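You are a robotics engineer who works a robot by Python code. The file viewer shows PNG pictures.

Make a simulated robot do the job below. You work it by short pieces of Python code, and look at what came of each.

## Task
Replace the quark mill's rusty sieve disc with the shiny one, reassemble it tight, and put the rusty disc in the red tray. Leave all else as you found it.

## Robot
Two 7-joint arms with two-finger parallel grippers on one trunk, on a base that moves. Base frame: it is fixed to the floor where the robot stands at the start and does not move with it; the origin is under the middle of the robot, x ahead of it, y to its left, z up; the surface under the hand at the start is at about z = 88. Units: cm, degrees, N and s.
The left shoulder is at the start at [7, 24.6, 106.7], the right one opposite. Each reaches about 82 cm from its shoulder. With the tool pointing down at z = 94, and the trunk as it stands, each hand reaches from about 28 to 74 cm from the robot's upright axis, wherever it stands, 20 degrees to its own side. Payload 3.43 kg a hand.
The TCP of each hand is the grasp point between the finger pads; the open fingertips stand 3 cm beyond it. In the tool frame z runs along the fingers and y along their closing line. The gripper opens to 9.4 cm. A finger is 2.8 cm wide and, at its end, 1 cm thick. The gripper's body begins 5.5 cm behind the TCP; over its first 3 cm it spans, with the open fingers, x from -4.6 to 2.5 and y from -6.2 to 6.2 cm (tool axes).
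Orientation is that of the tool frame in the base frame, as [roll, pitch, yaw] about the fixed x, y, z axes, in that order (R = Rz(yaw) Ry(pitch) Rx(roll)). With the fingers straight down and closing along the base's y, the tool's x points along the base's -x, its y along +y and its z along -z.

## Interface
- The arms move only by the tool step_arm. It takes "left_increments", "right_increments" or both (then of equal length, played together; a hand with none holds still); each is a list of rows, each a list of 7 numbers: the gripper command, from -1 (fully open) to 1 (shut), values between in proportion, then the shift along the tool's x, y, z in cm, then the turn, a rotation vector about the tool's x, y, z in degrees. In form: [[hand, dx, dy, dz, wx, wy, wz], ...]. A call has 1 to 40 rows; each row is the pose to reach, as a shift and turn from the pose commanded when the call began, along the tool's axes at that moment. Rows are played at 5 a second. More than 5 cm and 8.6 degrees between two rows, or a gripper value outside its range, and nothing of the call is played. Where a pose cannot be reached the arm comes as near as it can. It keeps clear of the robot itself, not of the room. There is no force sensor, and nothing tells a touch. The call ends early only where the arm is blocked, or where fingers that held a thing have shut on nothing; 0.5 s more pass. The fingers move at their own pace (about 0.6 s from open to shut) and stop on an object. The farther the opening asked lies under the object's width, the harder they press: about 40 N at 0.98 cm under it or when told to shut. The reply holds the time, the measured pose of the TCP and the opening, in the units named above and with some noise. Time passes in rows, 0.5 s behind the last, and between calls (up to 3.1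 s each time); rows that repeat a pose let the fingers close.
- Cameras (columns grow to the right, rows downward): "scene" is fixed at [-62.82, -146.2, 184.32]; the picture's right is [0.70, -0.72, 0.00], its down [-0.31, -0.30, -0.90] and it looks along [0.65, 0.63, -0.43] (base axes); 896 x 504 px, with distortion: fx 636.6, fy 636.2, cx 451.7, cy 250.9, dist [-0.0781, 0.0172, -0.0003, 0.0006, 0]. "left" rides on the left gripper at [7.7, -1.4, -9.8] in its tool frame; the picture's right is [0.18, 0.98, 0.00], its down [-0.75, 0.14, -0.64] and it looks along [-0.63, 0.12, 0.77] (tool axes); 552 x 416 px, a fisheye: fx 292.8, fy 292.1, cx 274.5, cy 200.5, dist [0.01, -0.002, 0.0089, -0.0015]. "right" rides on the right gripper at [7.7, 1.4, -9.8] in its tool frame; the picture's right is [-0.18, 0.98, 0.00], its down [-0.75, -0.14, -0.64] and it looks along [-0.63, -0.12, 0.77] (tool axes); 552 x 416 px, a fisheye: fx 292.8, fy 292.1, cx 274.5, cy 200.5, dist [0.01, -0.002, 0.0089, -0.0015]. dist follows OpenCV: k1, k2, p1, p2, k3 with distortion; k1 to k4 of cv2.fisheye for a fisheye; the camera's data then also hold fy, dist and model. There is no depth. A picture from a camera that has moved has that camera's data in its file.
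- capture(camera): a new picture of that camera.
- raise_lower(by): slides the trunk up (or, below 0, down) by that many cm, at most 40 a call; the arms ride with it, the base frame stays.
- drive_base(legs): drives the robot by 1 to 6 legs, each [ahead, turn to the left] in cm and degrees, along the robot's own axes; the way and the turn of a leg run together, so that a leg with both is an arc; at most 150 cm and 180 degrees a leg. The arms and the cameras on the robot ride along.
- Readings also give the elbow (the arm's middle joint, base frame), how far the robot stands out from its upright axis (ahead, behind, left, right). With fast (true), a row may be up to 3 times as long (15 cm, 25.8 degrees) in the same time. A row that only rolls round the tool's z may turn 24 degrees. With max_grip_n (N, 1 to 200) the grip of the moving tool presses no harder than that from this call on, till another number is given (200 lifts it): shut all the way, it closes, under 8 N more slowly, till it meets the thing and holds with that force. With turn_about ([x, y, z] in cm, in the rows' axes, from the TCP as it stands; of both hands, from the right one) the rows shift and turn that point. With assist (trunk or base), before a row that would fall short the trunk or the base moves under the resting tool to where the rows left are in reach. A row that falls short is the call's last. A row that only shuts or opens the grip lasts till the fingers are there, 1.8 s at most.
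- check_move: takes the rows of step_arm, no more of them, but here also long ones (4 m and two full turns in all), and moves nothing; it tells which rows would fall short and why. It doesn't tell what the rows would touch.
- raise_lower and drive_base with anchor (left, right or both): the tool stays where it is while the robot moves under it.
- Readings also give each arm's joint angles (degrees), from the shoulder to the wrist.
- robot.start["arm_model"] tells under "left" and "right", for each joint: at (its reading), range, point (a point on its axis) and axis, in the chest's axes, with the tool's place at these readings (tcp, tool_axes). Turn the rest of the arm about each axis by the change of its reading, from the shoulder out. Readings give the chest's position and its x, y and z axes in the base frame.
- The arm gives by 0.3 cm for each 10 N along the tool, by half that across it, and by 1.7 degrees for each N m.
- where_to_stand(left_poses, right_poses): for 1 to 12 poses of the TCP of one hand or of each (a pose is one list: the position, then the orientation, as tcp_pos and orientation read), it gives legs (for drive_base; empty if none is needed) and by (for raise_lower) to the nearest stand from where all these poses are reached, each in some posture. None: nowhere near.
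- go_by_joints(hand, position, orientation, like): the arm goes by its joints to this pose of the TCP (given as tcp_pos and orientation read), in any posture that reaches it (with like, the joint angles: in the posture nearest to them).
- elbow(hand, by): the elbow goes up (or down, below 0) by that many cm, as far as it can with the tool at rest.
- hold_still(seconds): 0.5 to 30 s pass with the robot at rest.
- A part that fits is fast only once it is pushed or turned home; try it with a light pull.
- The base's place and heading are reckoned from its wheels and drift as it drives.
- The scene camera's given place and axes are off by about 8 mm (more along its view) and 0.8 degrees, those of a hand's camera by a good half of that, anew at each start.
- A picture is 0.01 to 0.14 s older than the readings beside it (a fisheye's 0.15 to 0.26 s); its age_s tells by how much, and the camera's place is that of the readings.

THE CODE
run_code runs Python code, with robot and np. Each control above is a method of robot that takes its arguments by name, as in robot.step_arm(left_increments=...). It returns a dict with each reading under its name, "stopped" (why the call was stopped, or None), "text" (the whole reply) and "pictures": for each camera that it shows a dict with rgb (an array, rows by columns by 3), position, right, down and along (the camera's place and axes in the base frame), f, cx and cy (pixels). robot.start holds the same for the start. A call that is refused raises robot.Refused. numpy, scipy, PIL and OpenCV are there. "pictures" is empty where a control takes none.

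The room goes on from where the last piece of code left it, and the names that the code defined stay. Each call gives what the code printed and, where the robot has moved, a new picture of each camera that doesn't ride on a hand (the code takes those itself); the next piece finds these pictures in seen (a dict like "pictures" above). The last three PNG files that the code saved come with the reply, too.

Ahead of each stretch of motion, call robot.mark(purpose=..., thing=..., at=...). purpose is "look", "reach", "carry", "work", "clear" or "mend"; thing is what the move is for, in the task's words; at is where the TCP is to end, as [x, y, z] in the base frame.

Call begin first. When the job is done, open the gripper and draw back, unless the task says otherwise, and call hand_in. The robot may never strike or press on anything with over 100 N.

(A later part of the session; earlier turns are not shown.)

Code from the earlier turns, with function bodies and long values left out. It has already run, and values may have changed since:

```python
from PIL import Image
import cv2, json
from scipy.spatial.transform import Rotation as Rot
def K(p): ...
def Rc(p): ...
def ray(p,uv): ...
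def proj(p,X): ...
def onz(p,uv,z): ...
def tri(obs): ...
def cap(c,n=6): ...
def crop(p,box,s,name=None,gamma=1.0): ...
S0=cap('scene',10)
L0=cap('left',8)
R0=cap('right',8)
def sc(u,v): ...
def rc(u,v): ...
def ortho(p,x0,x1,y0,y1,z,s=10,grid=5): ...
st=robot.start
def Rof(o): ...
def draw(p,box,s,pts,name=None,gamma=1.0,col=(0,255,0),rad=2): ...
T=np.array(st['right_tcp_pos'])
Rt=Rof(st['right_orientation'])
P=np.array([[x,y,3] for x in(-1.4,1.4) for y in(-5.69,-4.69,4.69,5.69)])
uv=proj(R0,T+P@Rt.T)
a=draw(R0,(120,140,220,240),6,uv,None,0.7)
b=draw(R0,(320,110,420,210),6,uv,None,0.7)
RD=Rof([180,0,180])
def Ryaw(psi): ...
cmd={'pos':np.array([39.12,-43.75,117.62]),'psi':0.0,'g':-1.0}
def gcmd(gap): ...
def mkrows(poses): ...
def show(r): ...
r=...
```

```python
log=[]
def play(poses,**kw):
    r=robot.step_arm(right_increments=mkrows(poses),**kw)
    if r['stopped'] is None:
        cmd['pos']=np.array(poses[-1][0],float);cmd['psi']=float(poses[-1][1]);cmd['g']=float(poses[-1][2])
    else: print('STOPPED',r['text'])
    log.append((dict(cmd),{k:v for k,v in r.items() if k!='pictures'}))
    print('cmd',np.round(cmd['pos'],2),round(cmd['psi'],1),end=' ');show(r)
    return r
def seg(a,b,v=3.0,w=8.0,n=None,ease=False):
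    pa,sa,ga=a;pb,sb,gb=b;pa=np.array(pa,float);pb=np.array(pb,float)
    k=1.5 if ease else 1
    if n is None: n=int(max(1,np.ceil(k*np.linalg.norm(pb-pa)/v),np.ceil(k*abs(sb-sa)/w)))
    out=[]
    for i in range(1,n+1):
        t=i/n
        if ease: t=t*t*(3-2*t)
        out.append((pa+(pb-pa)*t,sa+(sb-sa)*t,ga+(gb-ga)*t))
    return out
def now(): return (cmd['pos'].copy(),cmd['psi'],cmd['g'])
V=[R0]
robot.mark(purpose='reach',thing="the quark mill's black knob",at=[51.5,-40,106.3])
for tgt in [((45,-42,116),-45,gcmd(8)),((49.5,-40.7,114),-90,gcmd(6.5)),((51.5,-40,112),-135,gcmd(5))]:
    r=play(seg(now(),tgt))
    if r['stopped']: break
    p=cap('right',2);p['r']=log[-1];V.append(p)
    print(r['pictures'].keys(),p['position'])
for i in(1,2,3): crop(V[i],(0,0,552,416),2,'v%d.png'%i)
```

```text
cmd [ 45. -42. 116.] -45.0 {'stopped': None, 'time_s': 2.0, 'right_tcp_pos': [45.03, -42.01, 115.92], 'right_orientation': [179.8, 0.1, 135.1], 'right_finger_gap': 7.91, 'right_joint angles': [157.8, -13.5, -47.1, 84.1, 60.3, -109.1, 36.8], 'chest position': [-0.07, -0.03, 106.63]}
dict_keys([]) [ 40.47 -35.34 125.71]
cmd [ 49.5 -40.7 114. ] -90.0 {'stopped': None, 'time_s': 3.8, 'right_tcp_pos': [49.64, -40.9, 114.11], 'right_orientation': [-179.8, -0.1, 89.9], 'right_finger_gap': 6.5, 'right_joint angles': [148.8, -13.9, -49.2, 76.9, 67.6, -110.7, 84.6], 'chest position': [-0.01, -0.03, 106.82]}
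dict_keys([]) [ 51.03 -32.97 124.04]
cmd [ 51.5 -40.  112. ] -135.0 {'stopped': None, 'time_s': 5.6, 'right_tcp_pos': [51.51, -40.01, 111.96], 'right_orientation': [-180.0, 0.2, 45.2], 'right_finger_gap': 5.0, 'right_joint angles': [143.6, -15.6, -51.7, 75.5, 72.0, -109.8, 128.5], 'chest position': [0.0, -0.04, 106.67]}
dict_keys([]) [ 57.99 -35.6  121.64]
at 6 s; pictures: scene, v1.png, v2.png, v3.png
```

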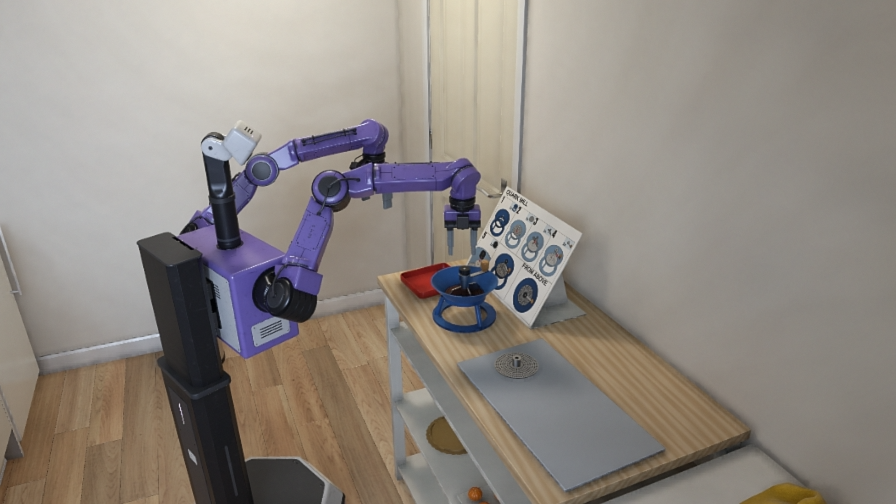

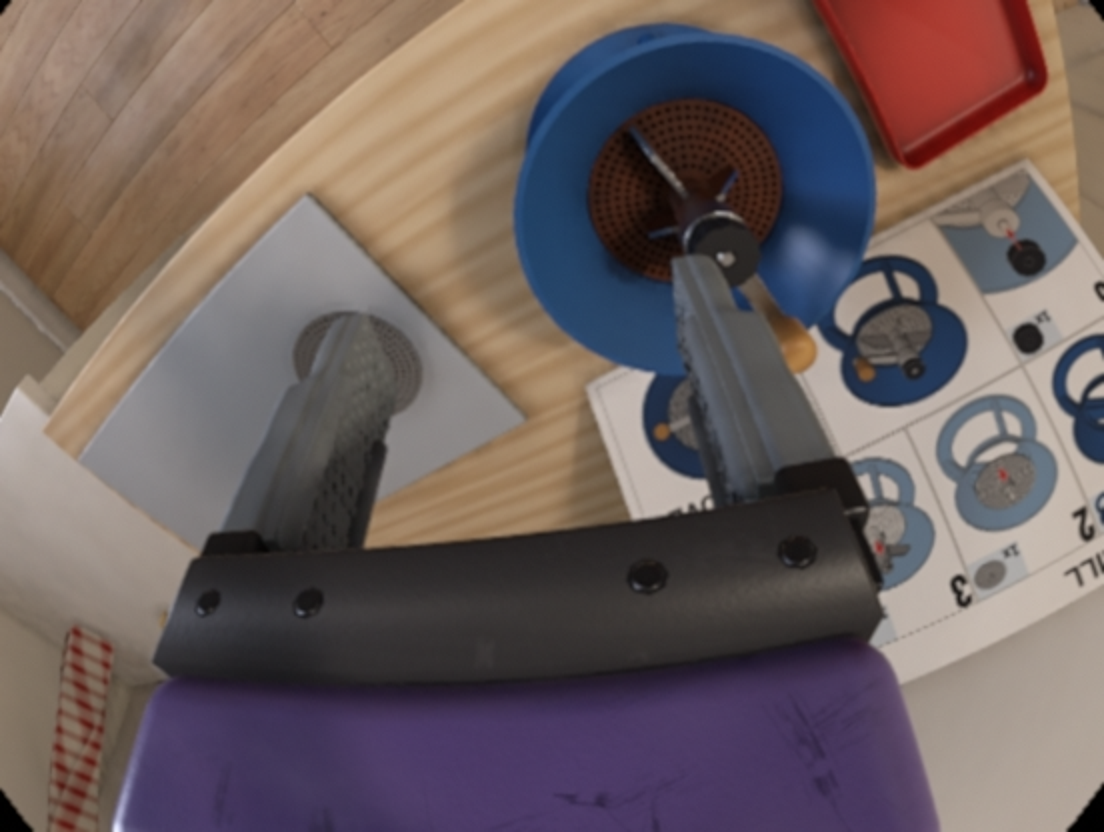

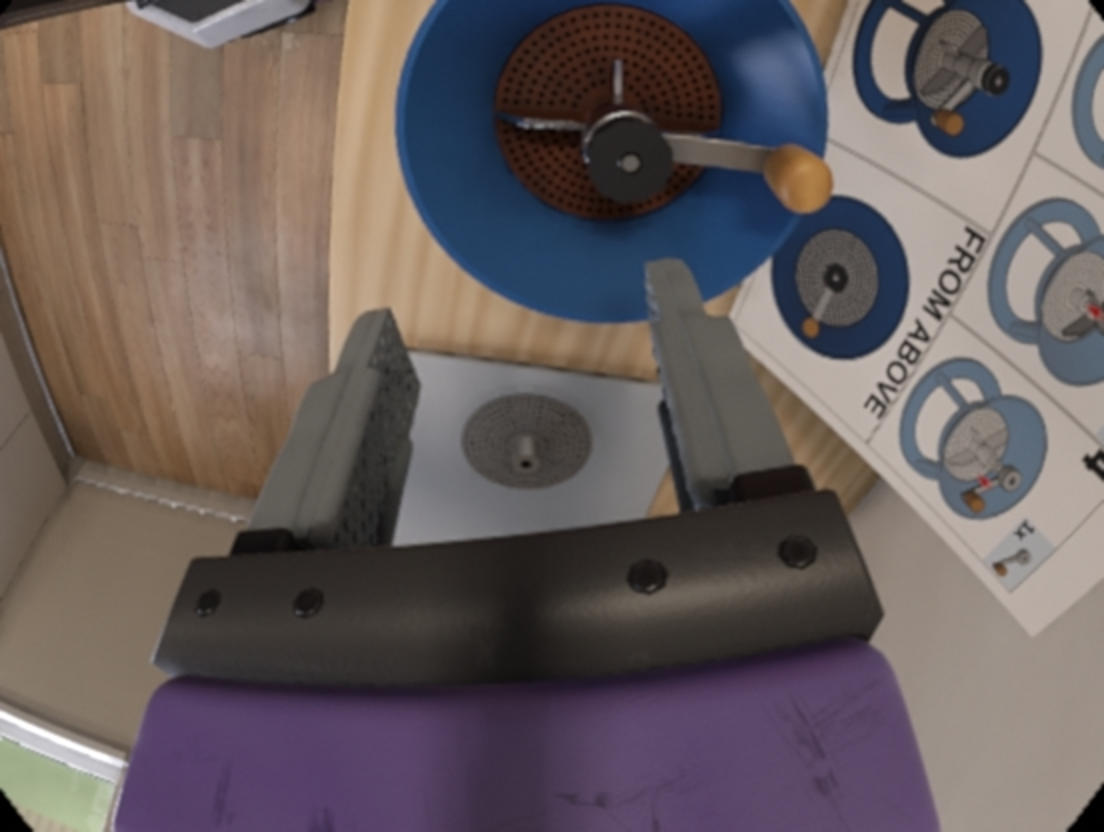

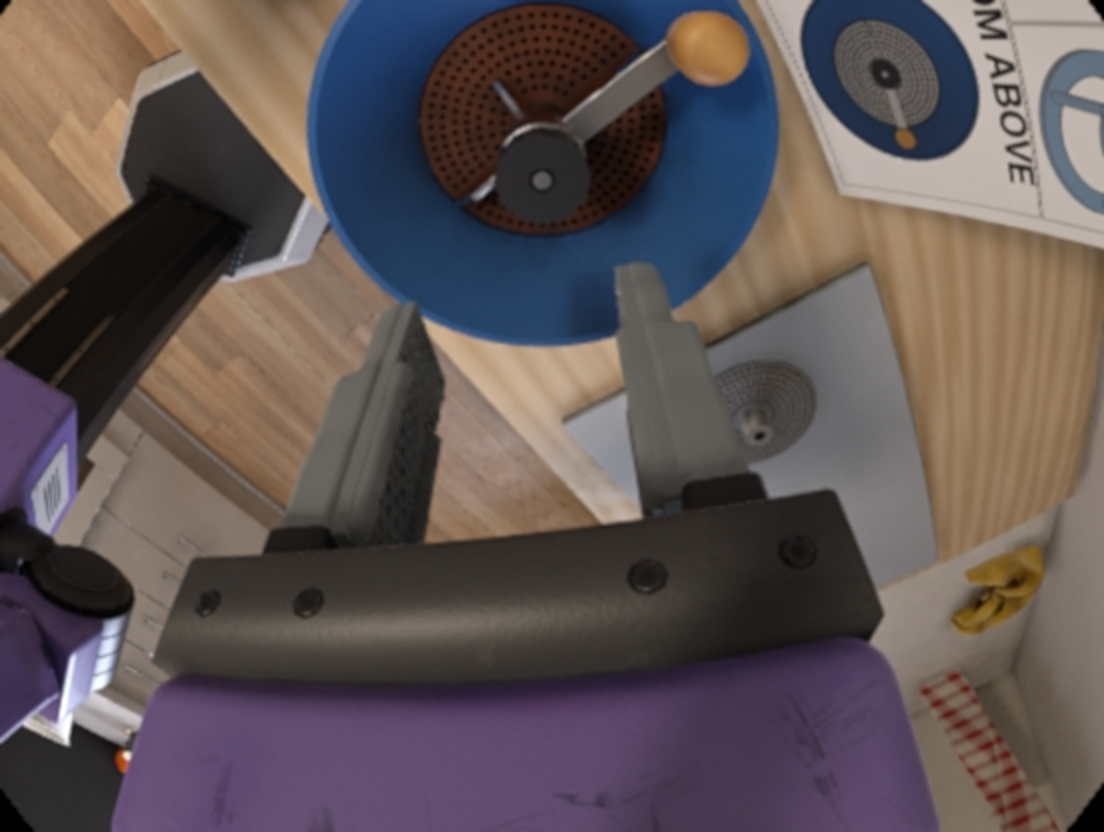

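```python
h=lambda u,v:(u/2-.5,v/2-.5)
OBS={
 'spin':{0:h(661,415),1:h(726,259),2:h(630,162),3:h(542,180)},
 'hub':{0:h(250,260),2:h(526,464),3:h(759,435)},
 'mat1':{0:h(363,83),1:h(307,194),3:h(564,422)},
 'mat2':{1:h(526,420),3:h(867,265)},
 'fa':{0:h(515,475),2:h(836,277),3:h(885,73)},
 'fah':{0:h(470,469),1:h(662,432),2:h(811,327),3:h(905,139)},
 'bc':{0:h(427,392),1:h(586,384),2:h(729,318),3:h(841,194)},
 'n6':{1:h(915,370),2:h(998,81)},
}
def patches(items,name,R=12,s=9,cols=6,gamma=0.8):
    tiles=[]
    for lab,p,(u,v) in items:
        x0=int(round(u))-R;y0=int(round(v))-R
        t=draw(p,(x0,y0,x0+2*R,y0+2*R),s,[(u,v)],None,gamma)
        cv2.putText(t,lab,(2,12),0,0.45,(255,255,0),1);tiles.append(t)
    while len(tiles)%cols: tiles.append(np.zeros_like(tiles[0]))
    Image.fromarray(np.vstack([np.hstack(tiles[i:i+cols]) for i in range(0,len(tiles),cols)])).save(name)
patches([(k+str(i),V[i],uv) for k,o in OBS.items() for i,uv in o.items()],'p.png')
FO=[(0,9.38,1,-1,h(340,319)),(0,9.38,-1,-1,h(375,394)),(0,9.38,1,1,h(701,254)),
    (1,7.95,1,1,h(672,258)),(2,6.5,1,-1,h(389,308)),(2,6.5,-1,-1,h(420,385)),(2,6.5,1,1,h(645,262)),
    (3,5.0,1,-1,h(415,303)),(3,5.0,-1,-1,h(445,381)),(3,5.0,1,1,h(615,266))]
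patches([(str(f[:4]),V[f[0]],f[4]) for f in FO],'f.png')
crop(V[1],(400,70,552,222),6,None,.8).rotate(180).save('b.png')
```

```text
at 6 s; pictures: p.png, f.png, b.png
```

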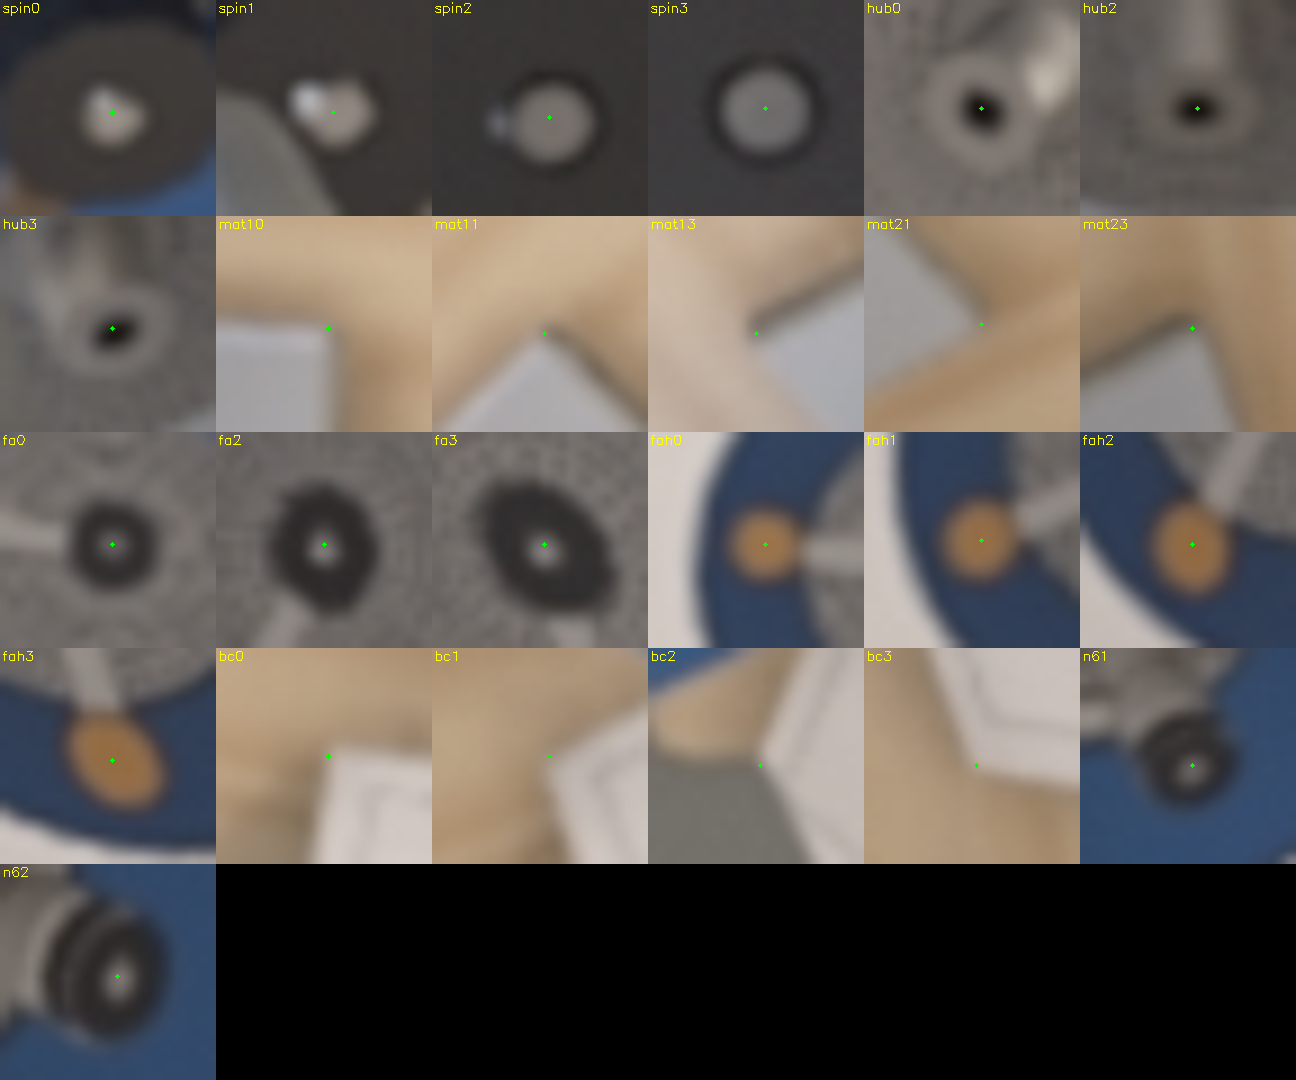

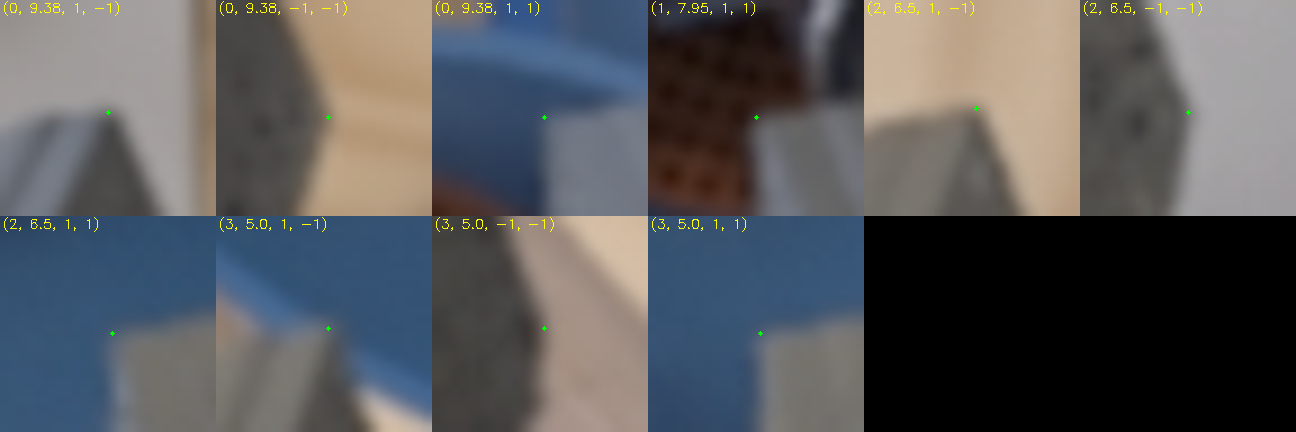

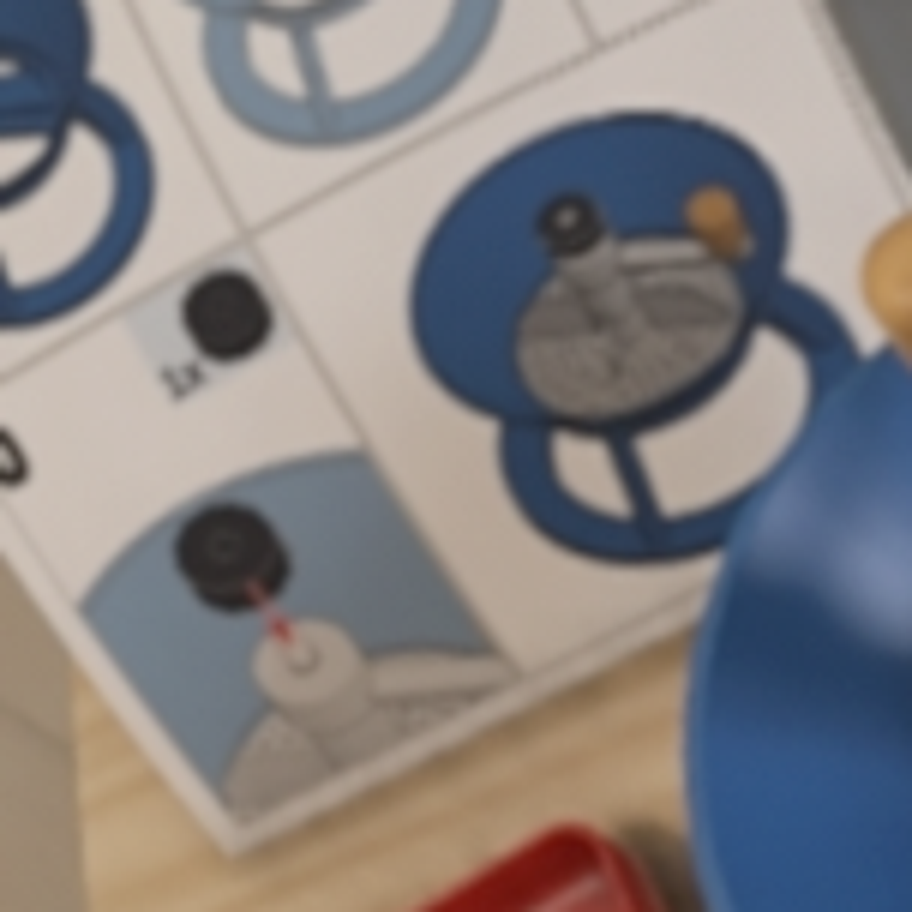

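```python
from scipy.optimize import least_squares
from scipy.ndimage import map_coordinates
def adj(k,i,du,dv): OBS[k][i]=(OBS[k][i][0]+du/9,OBS[k][i][1]+dv/9)
adj('spin',0,2,8);adj('spin',1,5,2);adj('spin',2,4,7);adj('spin',3,1,2);adj('hub',0,1,3);adj('hub',3,3,5);adj('fa',2,-1,5);adj('fa',3,0,6);adj('fah',2,0,4);adj('fah',3,4,0);adj('bc',0,0,-10);adj('bc',1,-3,3);adj('bc',3,-3,3);adj('n6',1,0,4);adj('n6',2,3,2);adj('mat1',0,3,-4);adj('mat2',1,6,0);adj('mat2',3,4,0)
MP0=np.array([7.7,1.4,-9.8]);MR0=RD.T@Rc(R0)
def toolpose_from_cam(p):
    Rt=Rc(p)@MR0.T; return p['position']-Rt@MP0,Rt
for p in V:
    t,Rt=toolpose_from_cam(p);print(t,Rot.from_matrix(Rt).as_euler('xyz',degrees=True))
def camof(p,t,Rt,m):
    q=dict(p);M=Rt@MR0@Rot.from_rotvec(np.radians(m[3:6])).as_matrix()
    q['position']=t+Rt@(MP0+m[:3]);q['right'],q['down'],q['along']=M.T
    return q
TP=[toolpose_from_cam(p) for p in V]
def edgepts(q,c,r,z,w=4,n=72,chan=None,sign=0,thr=4):
    a=np.linspace(0,2*np.pi,n,endpoint=False)
    X=lambda rr:np.c_[c[0]+rr*np.cos(a),c[1]+rr*np.sin(a),np.full(n,z)]
    uv=proj(q,X(r));tg=np.roll(uv,-1,0)-np.roll(uv,1,0);nn=np.c_[tg[:,1],-tg[:,0]];nn/=np.linalg.norm(nn,axis=1)[:,None]
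    nn*=np.sign(((proj(q,X(r*1.05))-uv)*nn).sum(1))[:,None]
    img=q['rgb'].astype(float)@np.array(chan if chan is not None else [.33,.34,.33])
    s=np.arange(-w,w+.01,.25);out=[]
    for u,d in zip(uv,nn):
        P=u+s[:,None]*d
        if P.min()<1 or P[:,0].max()>img.shape[1]-2 or P[:,1].max()>img.shape[0]-2: continue
        v=map_coordinates(img,[P[:,1],P[:,0]],order=3);g=np.gradient(v,s)
        g=np.abs(g) if sign==0 else g*sign
        j=g.argmax()
        if 0<j<len(s)-1 and g[j]>thr: out.append(P[j])
    return np.array(out)
CIRC={}
def BA(verbose=True,usef=True):
    names=list(OBS);cn=list(CIRC);nv=len(V)
    X0=[tri([(V[i],uv) for i,uv in OBS[k].items()])[0] for k in names]
    x0=np.r_[np.zeros(6),1.4,3,0,np.zeros(6*nv),np.ravel(X0),np.ravel([CIRC[k]['x'] for k in cn])]
    def un(x):
        m=x[:6];f=x[6:9];d=x[9:9+6*nv].reshape(-1,6);o=9+6*nv;X=x[o:o+3*len(names)].reshape(-1,3);C=x[o+3*len(names):].reshape(-1,4);return m,f,d,X,C
    def res(x):
        m,f,d,X,C=un(x)
        cs=[camof(V[i],TP[i][0]+d[i,:3],Rot.from_rotvec(np.radians(d[i,3:])).as_matrix()@TP[i][1],m) for i in range(nv)]
        r=[m[:3]/.5,m[3:]/.5,(f-[1.35,3,0])/[.1,.1,.08],(d[:,:3]/.06).ravel(),(d[:,3:]/.12).ravel()]
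        for k,Xk in zip(names,X):
            for i,uv in OBS[k].items(): r.append((proj(cs[i],Xk)[0]-uv)/(.7 if k in('mat1','mat2','bc') else .35))
        if usef:
            c0=camof(V[0],np.zeros(3),np.eye(3),m)
            for i,g,sx,sy,uv in FO: r.append((proj(c0,[sx*f[0],sy*(g/2+f[2]),f[1]])[0]-uv)/.8)
        for k,c in zip(cn,C):
            for i,pts in CIRC[k]['o'].items():
                P=onz(cs[i],pts,c[2]);r.append((np.hypot(P[:,0]-c[0],P[:,1]-c[1])-c[3])/.08)
        return np.concatenate(r)
    s=least_squares(res,x0,loss='soft_l1');m,f,d,X,C=un(s.x)
    sd=np.sqrt(np.diag(np.linalg.inv(s.jac.T@s.jac)));sm,sf,_,sX,sC=un(sd)
    if verbose:
        np.set_printoptions(precision=2,suppress=True)
        print('cost',s.cost,len(s.fun),'mount',m,sm,'f',f,'\n',d)
        for k,a,b in zip(names,X,sX):print(k,a,b)
        for k,a,b in zip(cn,C,sC):print(k,a,b)
    cs=[camof(V[i],TP[i][0]+d[i,:3],Rot.from_rotvec(np.radians(d[i,3:])).as_matrix()@TP[i][1],m) for i in range(nv)]
    return m,cs,dict(zip(names,X)),dict(zip(cn,C))
BA(usef=False)
MNT,CS,PX,PC=BA()
```

```text
[ 39.14 -43.79 117.54] [180.   0. 180.]
[ 44.91112898 -41.74602084 115.88506894] [ 1.79849325e+02 -1.58648869e-01  1.34886737e+02]
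[ 49.56924513 -40.62785117 114.21587099] [-179.80646813   -0.21566457   89.79311375]
[ 51.52416398 -40.05554124 111.86088364] [-1.79871415e+02  1.31640378e-01  4.50036862e+01]
cost 16.26325280037502 83 mount [ 0.27  0.52  0.   -0.56  0.72  0.23] [0.31 0.18 0.5  0.2  0.41 0.47] f [ 1.35  3.   -0.  ] 
 [[-0.02  0.02 -0.02  0.05  0.01  0.02]
 [ 0.02 -0.07  0.02 -0.03 -0.05 -0.1 ]
 [-0.01  0.04 -0.06  0.02  0.18 -0.02]
 [ 0.01 -0.01  0.06 -0.05 -0.04  0.1 ]]
spin [ 53.39 -39.3  103.6 ] [0.14 0.14 0.68]
hub [ 43.78 -65.41  92.06] [0.24 0.43 0.83]
mat1 [ 34.6  -54.16  89.01] [0.3  0.26 0.87]
mat2 [ 58.06 -62.48  89.69] [0.31 0.5  0.98]
fa [ 65.91 -50.64  94.8 ] [0.41 0.26 0.84]
fah [ 64.52 -54.1   94.81] [0.39 0.3  0.83]
bc [ 60.17 -57.22  89.03] [0.34 0.35 0.96]
n6 [ 73.35 -37.76  98.29] [0.77 0.32 0.95]
cost 18.0298682873203 103 mount [ 0.44  0.7   0.01 -0.59  0.35  0.64] [0.12 0.06 0.19 0.19 0.19 0.19] f [1.32 3.   0.05] 
 [[-0.02  0.03 -0.02  0.05  0.01  0.03]
 [ 0.02 -0.11  0.02 -0.04 -0.06 -0.09]
 [-0.01  0.01 -0.05  0.02  0.17 -0.02]
 [ 0.01  0.01  0.05 -0.03 -0.04  0.09]]
spin [ 53.52 -39.29 103.32] [0.07 0.07 0.15]
hub [ 43.55 -65.6   91.69] [0.13 0.24 0.31]
mat1 [ 34.37 -54.14  88.61] [0.16 0.17 0.37]
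mat2 [ 58.03 -62.8   89.26] [0.18 0.36 0.49]
fa [ 66.09 -50.9   94.42] [0.2  0.15 0.3 ]
fah [ 64.65 -54.39  94.43] [0.19 0.17 0.29]
bc [ 60.21 -57.49  88.6 ] [0.23 0.24 0.47]
n6 [ 73.79 -37.93  97.9 ] [0.5  0.15 0.5 ]
at 6 s; pictures: none, as the robot has not moved
```

```python
def fitc(obs,x0):
    def res(c):
        return np.concatenate([np.hypot(*(onz(q,pts,c[2])[:,:2]-c[:2]).T)-c[3] for q,pts in obs])
    s=least_squares(res,x0,loss='soft_l1',f_scale=.05);return s.x,np.median(np.abs(s.fun))
man={'rim':{0:[h(497,372),h(650,234),h(560,460)],1:[h(515,225),h(690,31),h(876,200),h(640,372)],2:[h(396,120),h(600,322),h(828,120)],3:[h(308,125),h(550,345),h(779,120)]},
     'rusty':{0:[h(561,335),h(620,398)],1:[h(589,195),h(690,98),h(783,185)],2:[h(495,110),h(605,3),h(722,105),h(600,220)],3:[h(419,118),h(540,2),h(667,115),h(545,236)]},
     'nut':{0:[h(633,413),h(660,435),h(687,410)],2:[h(586,160),h(630,204),h(674,160),h(628,119)],3:[h(496,180),h(543,224),h(590,178),h(542,133)]},
     'shiny':{0:[h(200,235),h(255,180),h(329,252),h(275,308)],2:[h(462,440),h(527,393),h(592,440),h(527,489)],3:[h(765,360),h(817,402),h(770,456)]}}
for k,o in man.items():
    c,e=fitc([(CS[i],pts) for i,pts in o.items()],[53.5,-39.3,98,6] if k!='shiny' else [43.5,-65.6,89,5.5]);print(k,c,e)
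    oo={}
    for i in o:
        pts=edgepts(CS[i],c[:2],c[3],c[2],w=2.5,n=30 if k!='nut' else 16,chan=[-.5,0,.5] if k in('rim','rusty') else None,sign={'rim':-1,'rusty':1}.get(k,0),thr=3)
        P=onz(CS[i],pts,c[2]);d=np.hypot(*(P[:,:2]-c[:2]).T)-c[3];pts=pts[np.abs(d-np.median(d))<.12]
        oo[i]=pts if k!='nut' else np.array(o[i])
    CIRC[k]={'x':c,'o':oo}
MNT,CS,PX,PC=BA()
def circ(c,r,z,n=60):
    a=np.linspace(0,2*np.pi,n,endpoint=False);return np.c_[c[0]+r*np.cos(a),c[1]+r*np.sin(a),np.full(n,z)]
# scene correction
so=[(PX['spin'],sc(446,235)),(PX['hub'],(488+519/18-.5,345+229/18-.5)),(PX['mat1'],(370+349/4-.5,170+773/4-.5)),(PX['mat2'],(370+690/4-.5,170+673/4-.5)),(PX['bc'],(370+641/4-.5,170+631/4-.5)),(PX['fa'],(370+621/4-.5,170+499/4-.5)),(PX['fah'],(370+649/4-.5,170+525/4-.5))]
def scam(p,x):
    q=dict(p);M=Rot.from_rotvec(np.radians(x[3:])).as_matrix()@Rc(S0);q['position']=S0['position']+x[:3];q['right'],q['down'],q['along']=M.T;return q
s=least_squares(lambda x:np.r_[np.concatenate([(proj(scam(S0,x),X)[0]-uv)/.6 for X,uv in so]),x[:3]/1.,x[3:]/.8],np.zeros(6));SX=s.x;print(SX,s.fun)
SC=scam(S0,SX)
AX=PX['spin'][:2]
pts=np.vstack([circ(PC[k][:2],PC[k][3],PC[k][2]) for k in('rim','rusty','nut')]+[circ(AX,9.3,88.3)])
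n=np.array([-.73,-.68])
pts=np.vstack([pts,[[*(AX+1.5*n),z] for z in range(96,104)]])
draw(SC,(425,250,505,340),12,proj(SC,pts),'s.png',.7)
n=(CS[0]['position'][:2]-AX);n/=np.linalg.norm(n)
draw(CS[0],(285,145,365,265),9,proj(CS[0],[[*(AX+1.5*n),z] for z in range(94,104)]),'r.png',.55)
```

```text
rim [ 53.55 -39.29  99.42   9.39] 0.030469210988648854
rusty [ 53.52 -39.27  95.43   5.55] 0.04010222009636255
nut [ 53.51 -39.33 103.16   1.6 ] 0.031362188023393855
shiny [ 43.58 -65.6   89.43   5.45] 0.02500218940171628
cost 40.20445106977142 349 mount [ 0.39  0.69  0.07 -0.53  0.35  0.62] [0.11 0.06 0.18 0.14 0.19 0.18] f [1.32 3.   0.04] 
 [[-0.03  0.05 -0.    0.11 -0.01 -0.01]
 [ 0.04 -0.11  0.   -0.03 -0.06 -0.11]
 [-0.01  0.   -0.12 -0.02  0.12  0.02]
 [ 0.01  0.01  0.11  0.06 -0.04  0.11]]
spin [ 53.49 -39.29 103.34] [0.07 0.07 0.14]
hub [ 43.56 -65.57  91.63] [0.12 0.22 0.28]
mat1 [ 34.39 -54.1   88.61] [0.14 0.17 0.34]
mat2 [ 58.02 -62.76  89.22] [0.18 0.33 0.44]
fa [ 66.08 -50.88  94.39] [0.18 0.13 0.24]
fah [ 64.63 -54.37  94.39] [0.18 0.14 0.24]
bc [ 60.2  -57.46  88.56] [0.23 0.22 0.43]
n6 [ 73.7  -37.93  97.91] [0.39 0.14 0.37]
rim [ 53.5  -39.29  99.47   9.37] [0.07 0.07 0.16 0.07]
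rusty [ 53.49 -39.28  95.49   5.51] [0.07 0.07 0.18 0.04]
nut [ 53.49 -39.33 103.17   1.59] [0.07 0.08 0.16 0.03]
shiny [ 43.61 -65.55  89.46   5.44] [0.12 0.21 0.28 0.05]
[ 0.86  1.31 -0.6   0.15  0.25 -0.57] [ 1.81  0.5  -0.97 -1.41  0.3   1.38 -1.92 -1.62  0.26  1.88  0.52  0.02
  0.08 -0.7   0.86  1.31 -0.6   0.19  0.31 -0.71]
at 6 s; pictures: s.png, r.png
```

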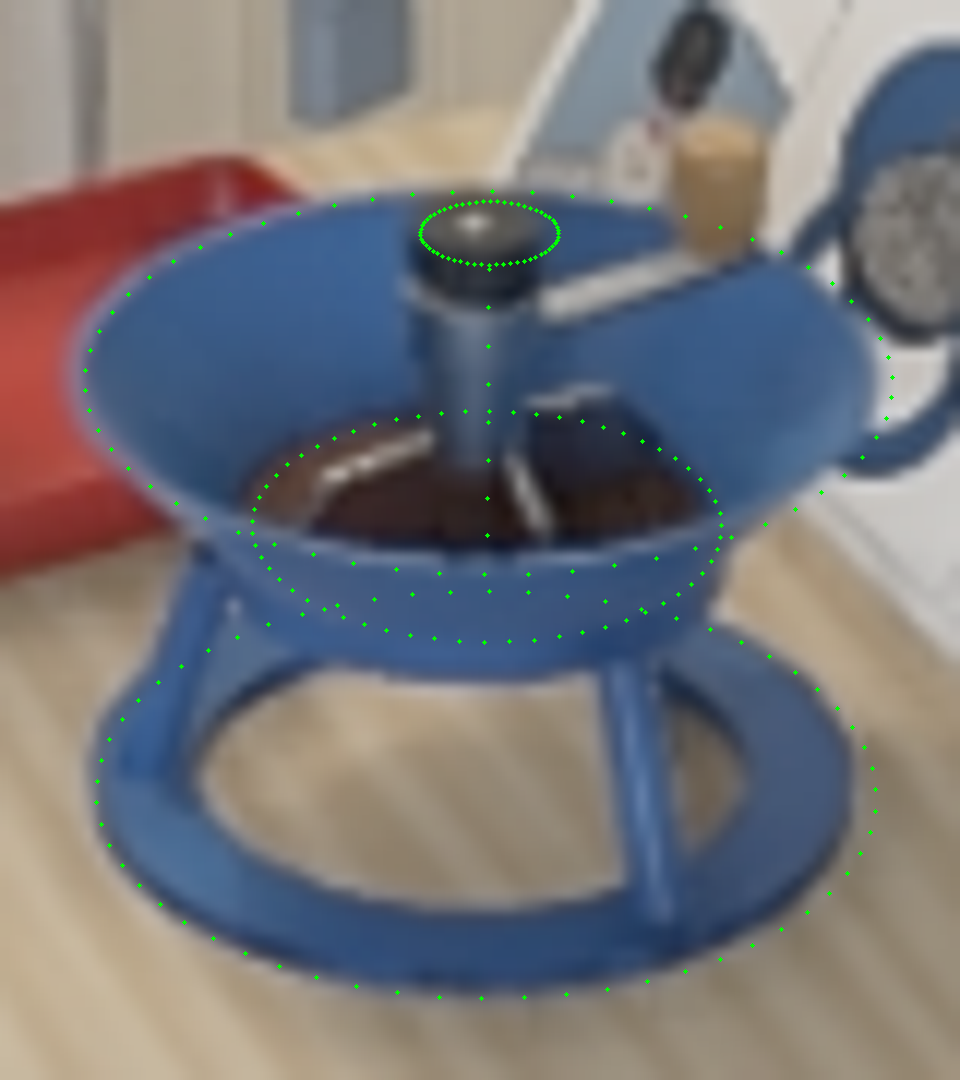

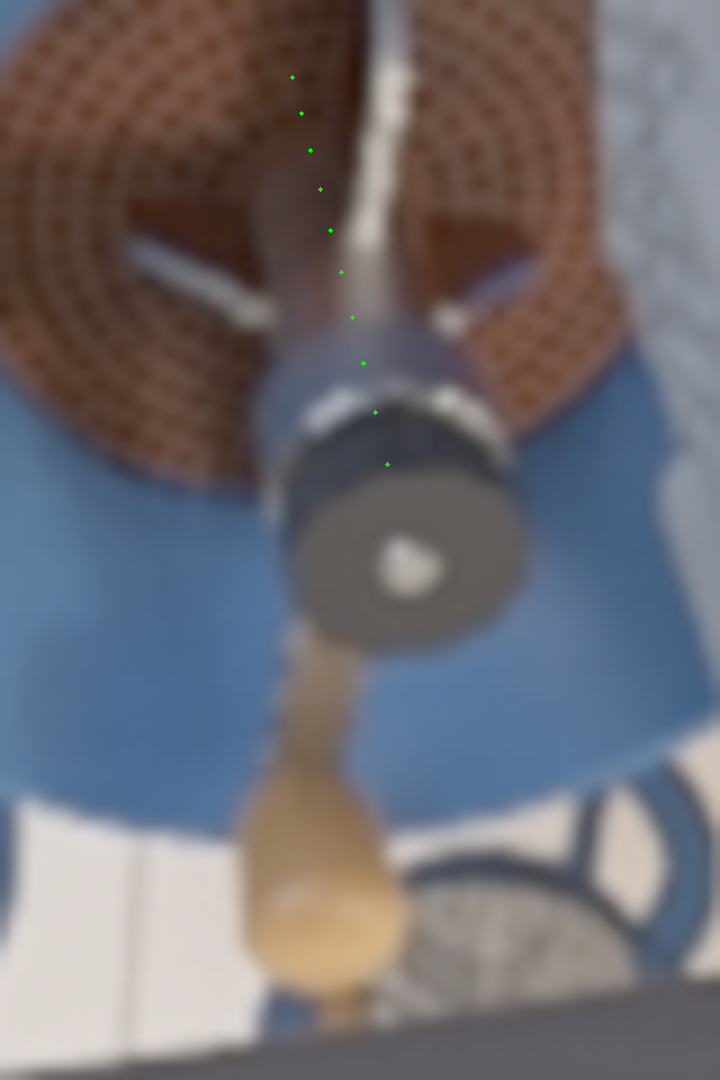

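```python
from scipy.interpolate import PchipInterpolator
def path(wps,v=2.5,w=7.5,ease=True,start=None):
    W=[start or now()]+list(wps)
    A=np.array([[*p,s,g] for p,s,g in W],float)
    d=np.array([max(np.linalg.norm(b[:3]-a[:3])/v,abs(b[3]-a[3])/w,1.0) for a,b in zip(A,A[1:])])
    t=np.r_[0,np.cumsum(d)];f=PchipInterpolator(t,A)
    n=int(np.ceil(t[-1]))+(1 if ease else 0)
    while True:
        sp=np.ones(n)
        if ease and n>2: sp[0]=sp[-1]=.5
        tt=np.r_[0,np.cumsum(sp)]/sp.sum()*t[-1];B=f(tt);D=np.diff(B,axis=0)
        if np.linalg.norm(D[:,:3],axis=1).max()<4.8 and np.abs(D[:,3]).max()<8.5: break
        n+=1
    return [(b[:3],b[3],float(np.clip(b[4],-1,1))) for b in B[1:]]
def look(n=2):
    p=cap('right',n);t,Rt=toolpose_from_cam(p);r=log[-1][1]
    t2=np.array(r['right_tcp_pos']);R2=Rof(r['right_orientation'])
    tt=(t+t2)/2;RR=Rot.from_matrix([Rt,R2]).mean().as_matrix()
    q=camof(p,tt,RR,MNT);q['raw']=p;q['tp']=(tt,RR);q['cmd']=now();q['gap']=r['right_finger_gap']
    print('tool',tt,Rot.from_matrix(RR).as_euler('xyz',degrees=True))
    return q
def addview(q):
    V.append(q['raw']);TP.append(q['tp']);return len(V)-1
robot.mark(purpose='reach',thing="the quark mill's black knob",at=[53.5,-39.3,105.15])
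r=play(path([((53.45,-39.31,107.6),-163,gcmd(4.8)),((53.5,-39.29,105.15),-165,gcmd(4.8))],v=1.3))
Q4=look()
draw(Q4,(150,40,400,260),4,proj(Q4,np.vstack([circ(AX,1.6,103.17,24),[PX['spin']],circ(AX,5.51,95.49)])),'r.png',.7)
S1=cap('scene',4);crop(S1,(425,240,505,340),10,'s.png',.7)
```

```text
cmd [ 53.5  -39.29 105.15] -165.0 {'stopped': None, 'time_s': 7.7, 'right_tcp_pos': [53.51, -39.26, 105.09], 'right_orientation': [180.0, 0.1, 14.9], 'right_finger_gap': 4.69, 'right_joint angles': [138.5, -16.5, -48.8, 79.5, 70.2, -98.6, 153.7], 'chest position': [0.0, -0.04, 106.64]}
tool [ 53.52 -39.27 105.04] [-179.97    0.13   14.85]
at 8 s; pictures: scene, r.png, s.png
```

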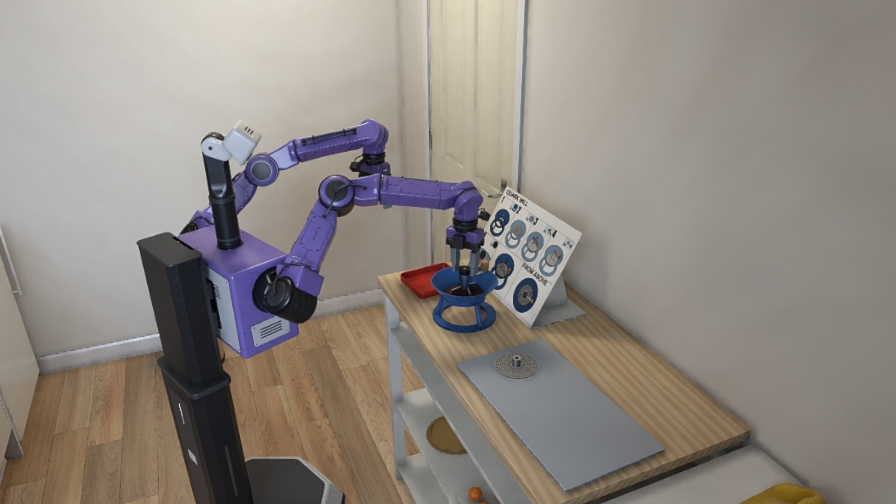

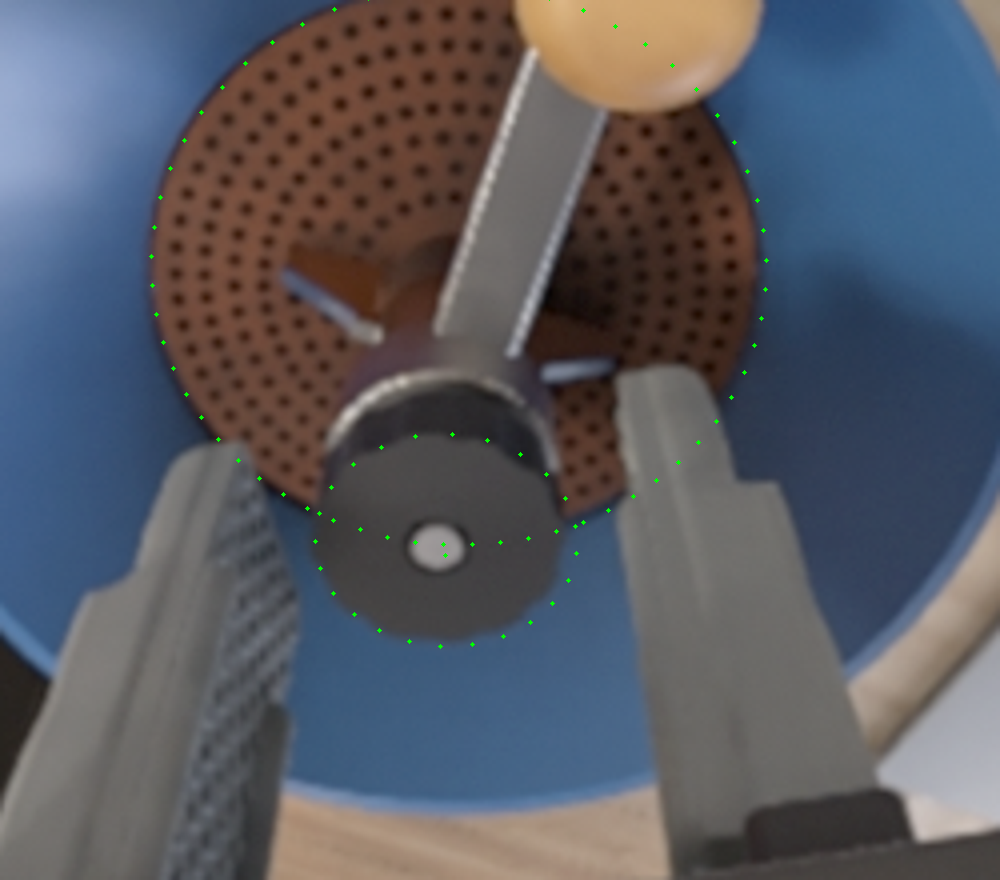

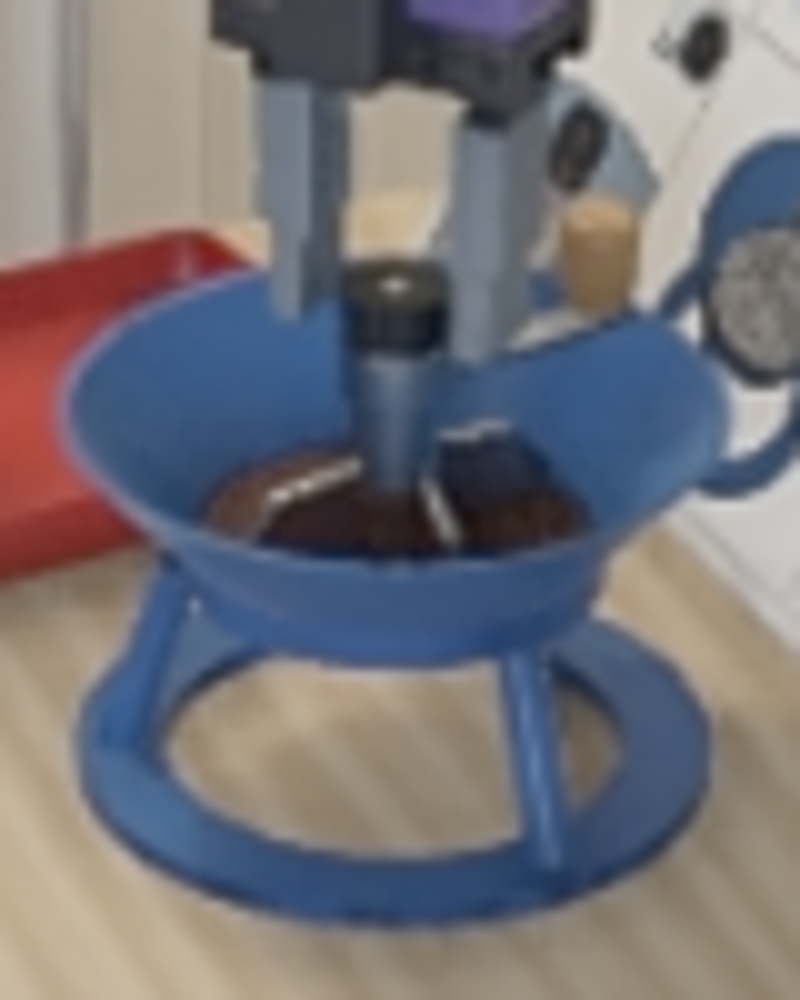

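```python
i=addview(Q4)
c4=lambda u,v:(150+u/4-.5,40+v/4-.5)
OBS['spin'][i]=c4(437,547)
FO+= [(i,4.69,1,-1,c4(243,438)),(i,4.69,-1,-1,c4(302,604)),(i,4.69,1,1,c4(616,372))]
def addcirc(k,q,i,w=4):
    c=PC[k]
    pts=edgepts(q,c[:2],c[3],c[2],w=w,n=40,chan=[-.5,0,.5] if k in('rim','rusty') else None,sign={'rim':-1,'rusty':1}.get(k,0),thr=3)
    P=onz(q,pts,c[2]);d=np.hypot(*(P[:,:2]-c[:2]).T)-c[3];pts=pts[np.abs(d-np.median(d))<.15];CIRC[k]['o'][i]=pts
addcirc('rim',Q4,i);addcirc('rusty',Q4,i)
MNT,CS,PX,PC=BA()
c0=camof(V[0],np.zeros(3),np.eye(3),MNT)
for z in(1.5,1.7,1.9):print(onz(c0,[OBS['spin'][4]],z))
q=CS[4];n=(q['position'][:2]-PX['spin'][:2]);n/=np.linalg.norm(n)
draw(q,(215,105,305,205),10,proj(q,np.vstack([circ(PX['spin'],1.6,101.8,24),circ(PX['spin'],1.6,103.15,24)])),'r.png',.6)
```

```text
cost 46.15452859029385 412 mount [ 0.47  0.7  -0.07 -0.47  0.4   0.51] [0.09 0.05 0.15 0.13 0.18 0.19] f [1.35 3.   0.07] 
 [[-0.04  0.05 -0.01  0.16 -0.   -0.03]
 [ 0.04 -0.11 -0.02 -0.04 -0.06 -0.1 ]
 [-0.01  0.01 -0.17 -0.04  0.12  0.04]
 [ 0.    0.04  0.06  0.05 -0.    0.13]
 [ 0.01 -0.03  0.05  0.   -0.05 -0.  ]]
spin [ 53.53 -39.22 103.27] [0.05 0.05 0.13]
hub [ 43.57 -65.74  91.43] [0.12 0.18 0.23]
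mat1 [ 34.29 -54.18  88.41] [0.13 0.16 0.3 ]
mat2 [ 58.14 -62.88  88.99] [0.16 0.32 0.42]
fa [ 66.23 -50.88  94.22] [0.14 0.12 0.21]
fah [ 64.78 -54.4   94.22] [0.14 0.13 0.21]
bc [ 60.32 -57.52  88.33] [0.21 0.2  0.4 ]
n6 [ 73.9  -37.81  97.75] [0.35 0.13 0.36]
rim [ 53.51 -39.22  99.4    9.43] [0.05 0.05 0.14 0.06]
rusty [ 53.52 -39.21  95.35   5.55] [0.05 0.05 0.15 0.03]
nut [ 53.52 -39.26 103.11   1.6 ] [0.06 0.07 0.15 0.03]
shiny [ 43.61 -65.71  89.24   5.48] [0.12 0.17 0.23 0.04]
[[ 0.25 -0.03  1.5 ]]
[[ 0.11 -0.07  1.7 ]]
[[-0.03 -0.11  1.9 ]]
at 8 s; pictures: r.png
```

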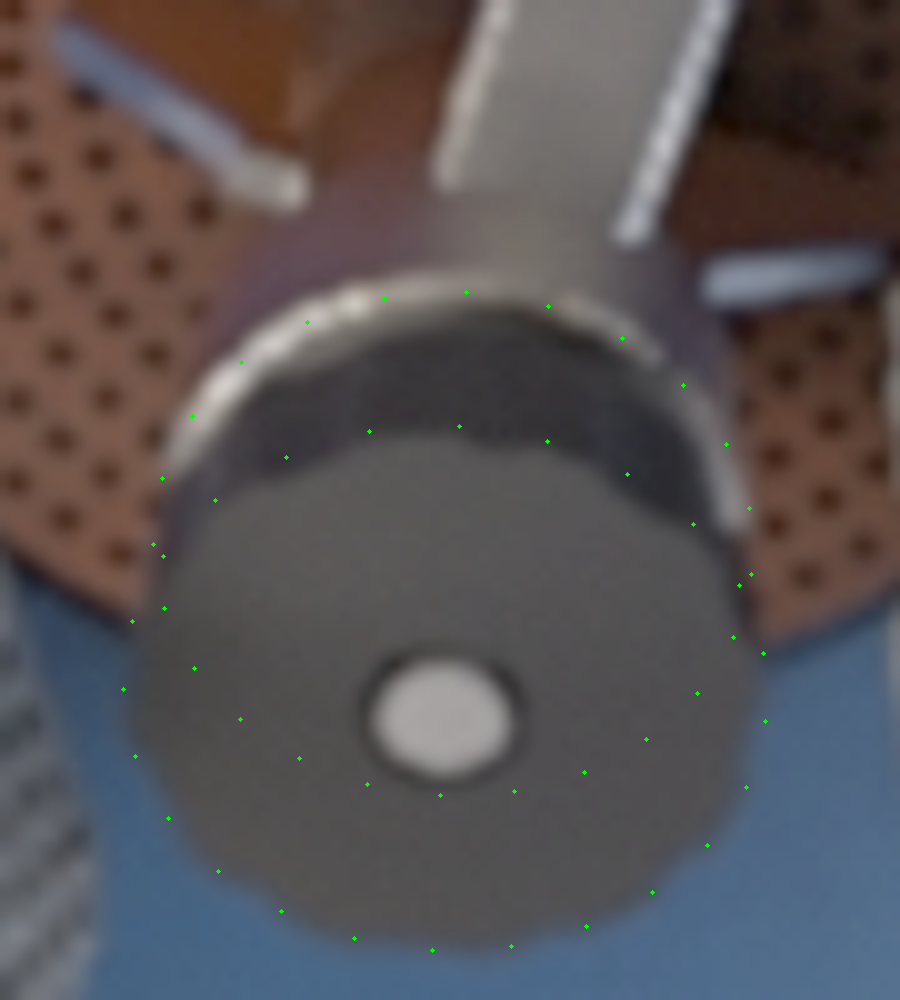

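```python
AX=np.array([53.53,-39.23])
robot.mark(purpose='work',thing="unscrew the quark mill's black knob",at=[*AX,105.15])
r=play([((*AX,105.15),-165,gcmd(4.0)),((*AX,105.15),-165,1)])
Q5=look();S5=cap('scene',3)
r=play(seg(now(),((*AX,105.17),-140,1),w=5))
Q6=look();S6=cap('scene',3)
Image.fromarray(np.hstack([np.array(crop(q,(130,0,420,280),2.3,None,.7)) for q in(Q5,Q6)])).save('r.png')
Image.fromarray(np.hstack([np.array(crop(q,(425,240,505,340),8,None,.7)) for q in(S5,S6)])).save('s.png')
```

```text
cmd [ 53.53 -39.23 105.15] -165.0 {'stopped': None, 'time_s': 8.7, 'right_tcp_pos': [53.46, -39.24, 105.17], 'right_orientation': [180.0, 0.1, 14.9], 'right_finger_gap': 3.05, 'right_joint angles': [138.6, -16.6, -48.7, 79.5, 70.2, -98.6, 153.8], 'chest position': [-0.01, -0.05, 106.64]}
tool [ 53.47 -39.23 105.14] [-179.99    0.15   14.9 ]
cmd [ 53.53 -39.23 105.17] -140.0 {'stopped': None, 'time_s': 10.3, 'right_tcp_pos': [53.48, -39.26, 105.17], 'right_orientation': [-179.9, 0.1, 40.0], 'right_finger_gap': 3.05, 'right_joint angles': [143.3, -11.9, -40.4, 79.6, 59.6, -94.0, 131.6], 'chest position': [-0.01, -0.04, 106.71]}
tool [ 53.47 -39.25 105.18] [-179.89    0.1    39.9 ]
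at 10 s; pictures: scene, r.png, s.png
```

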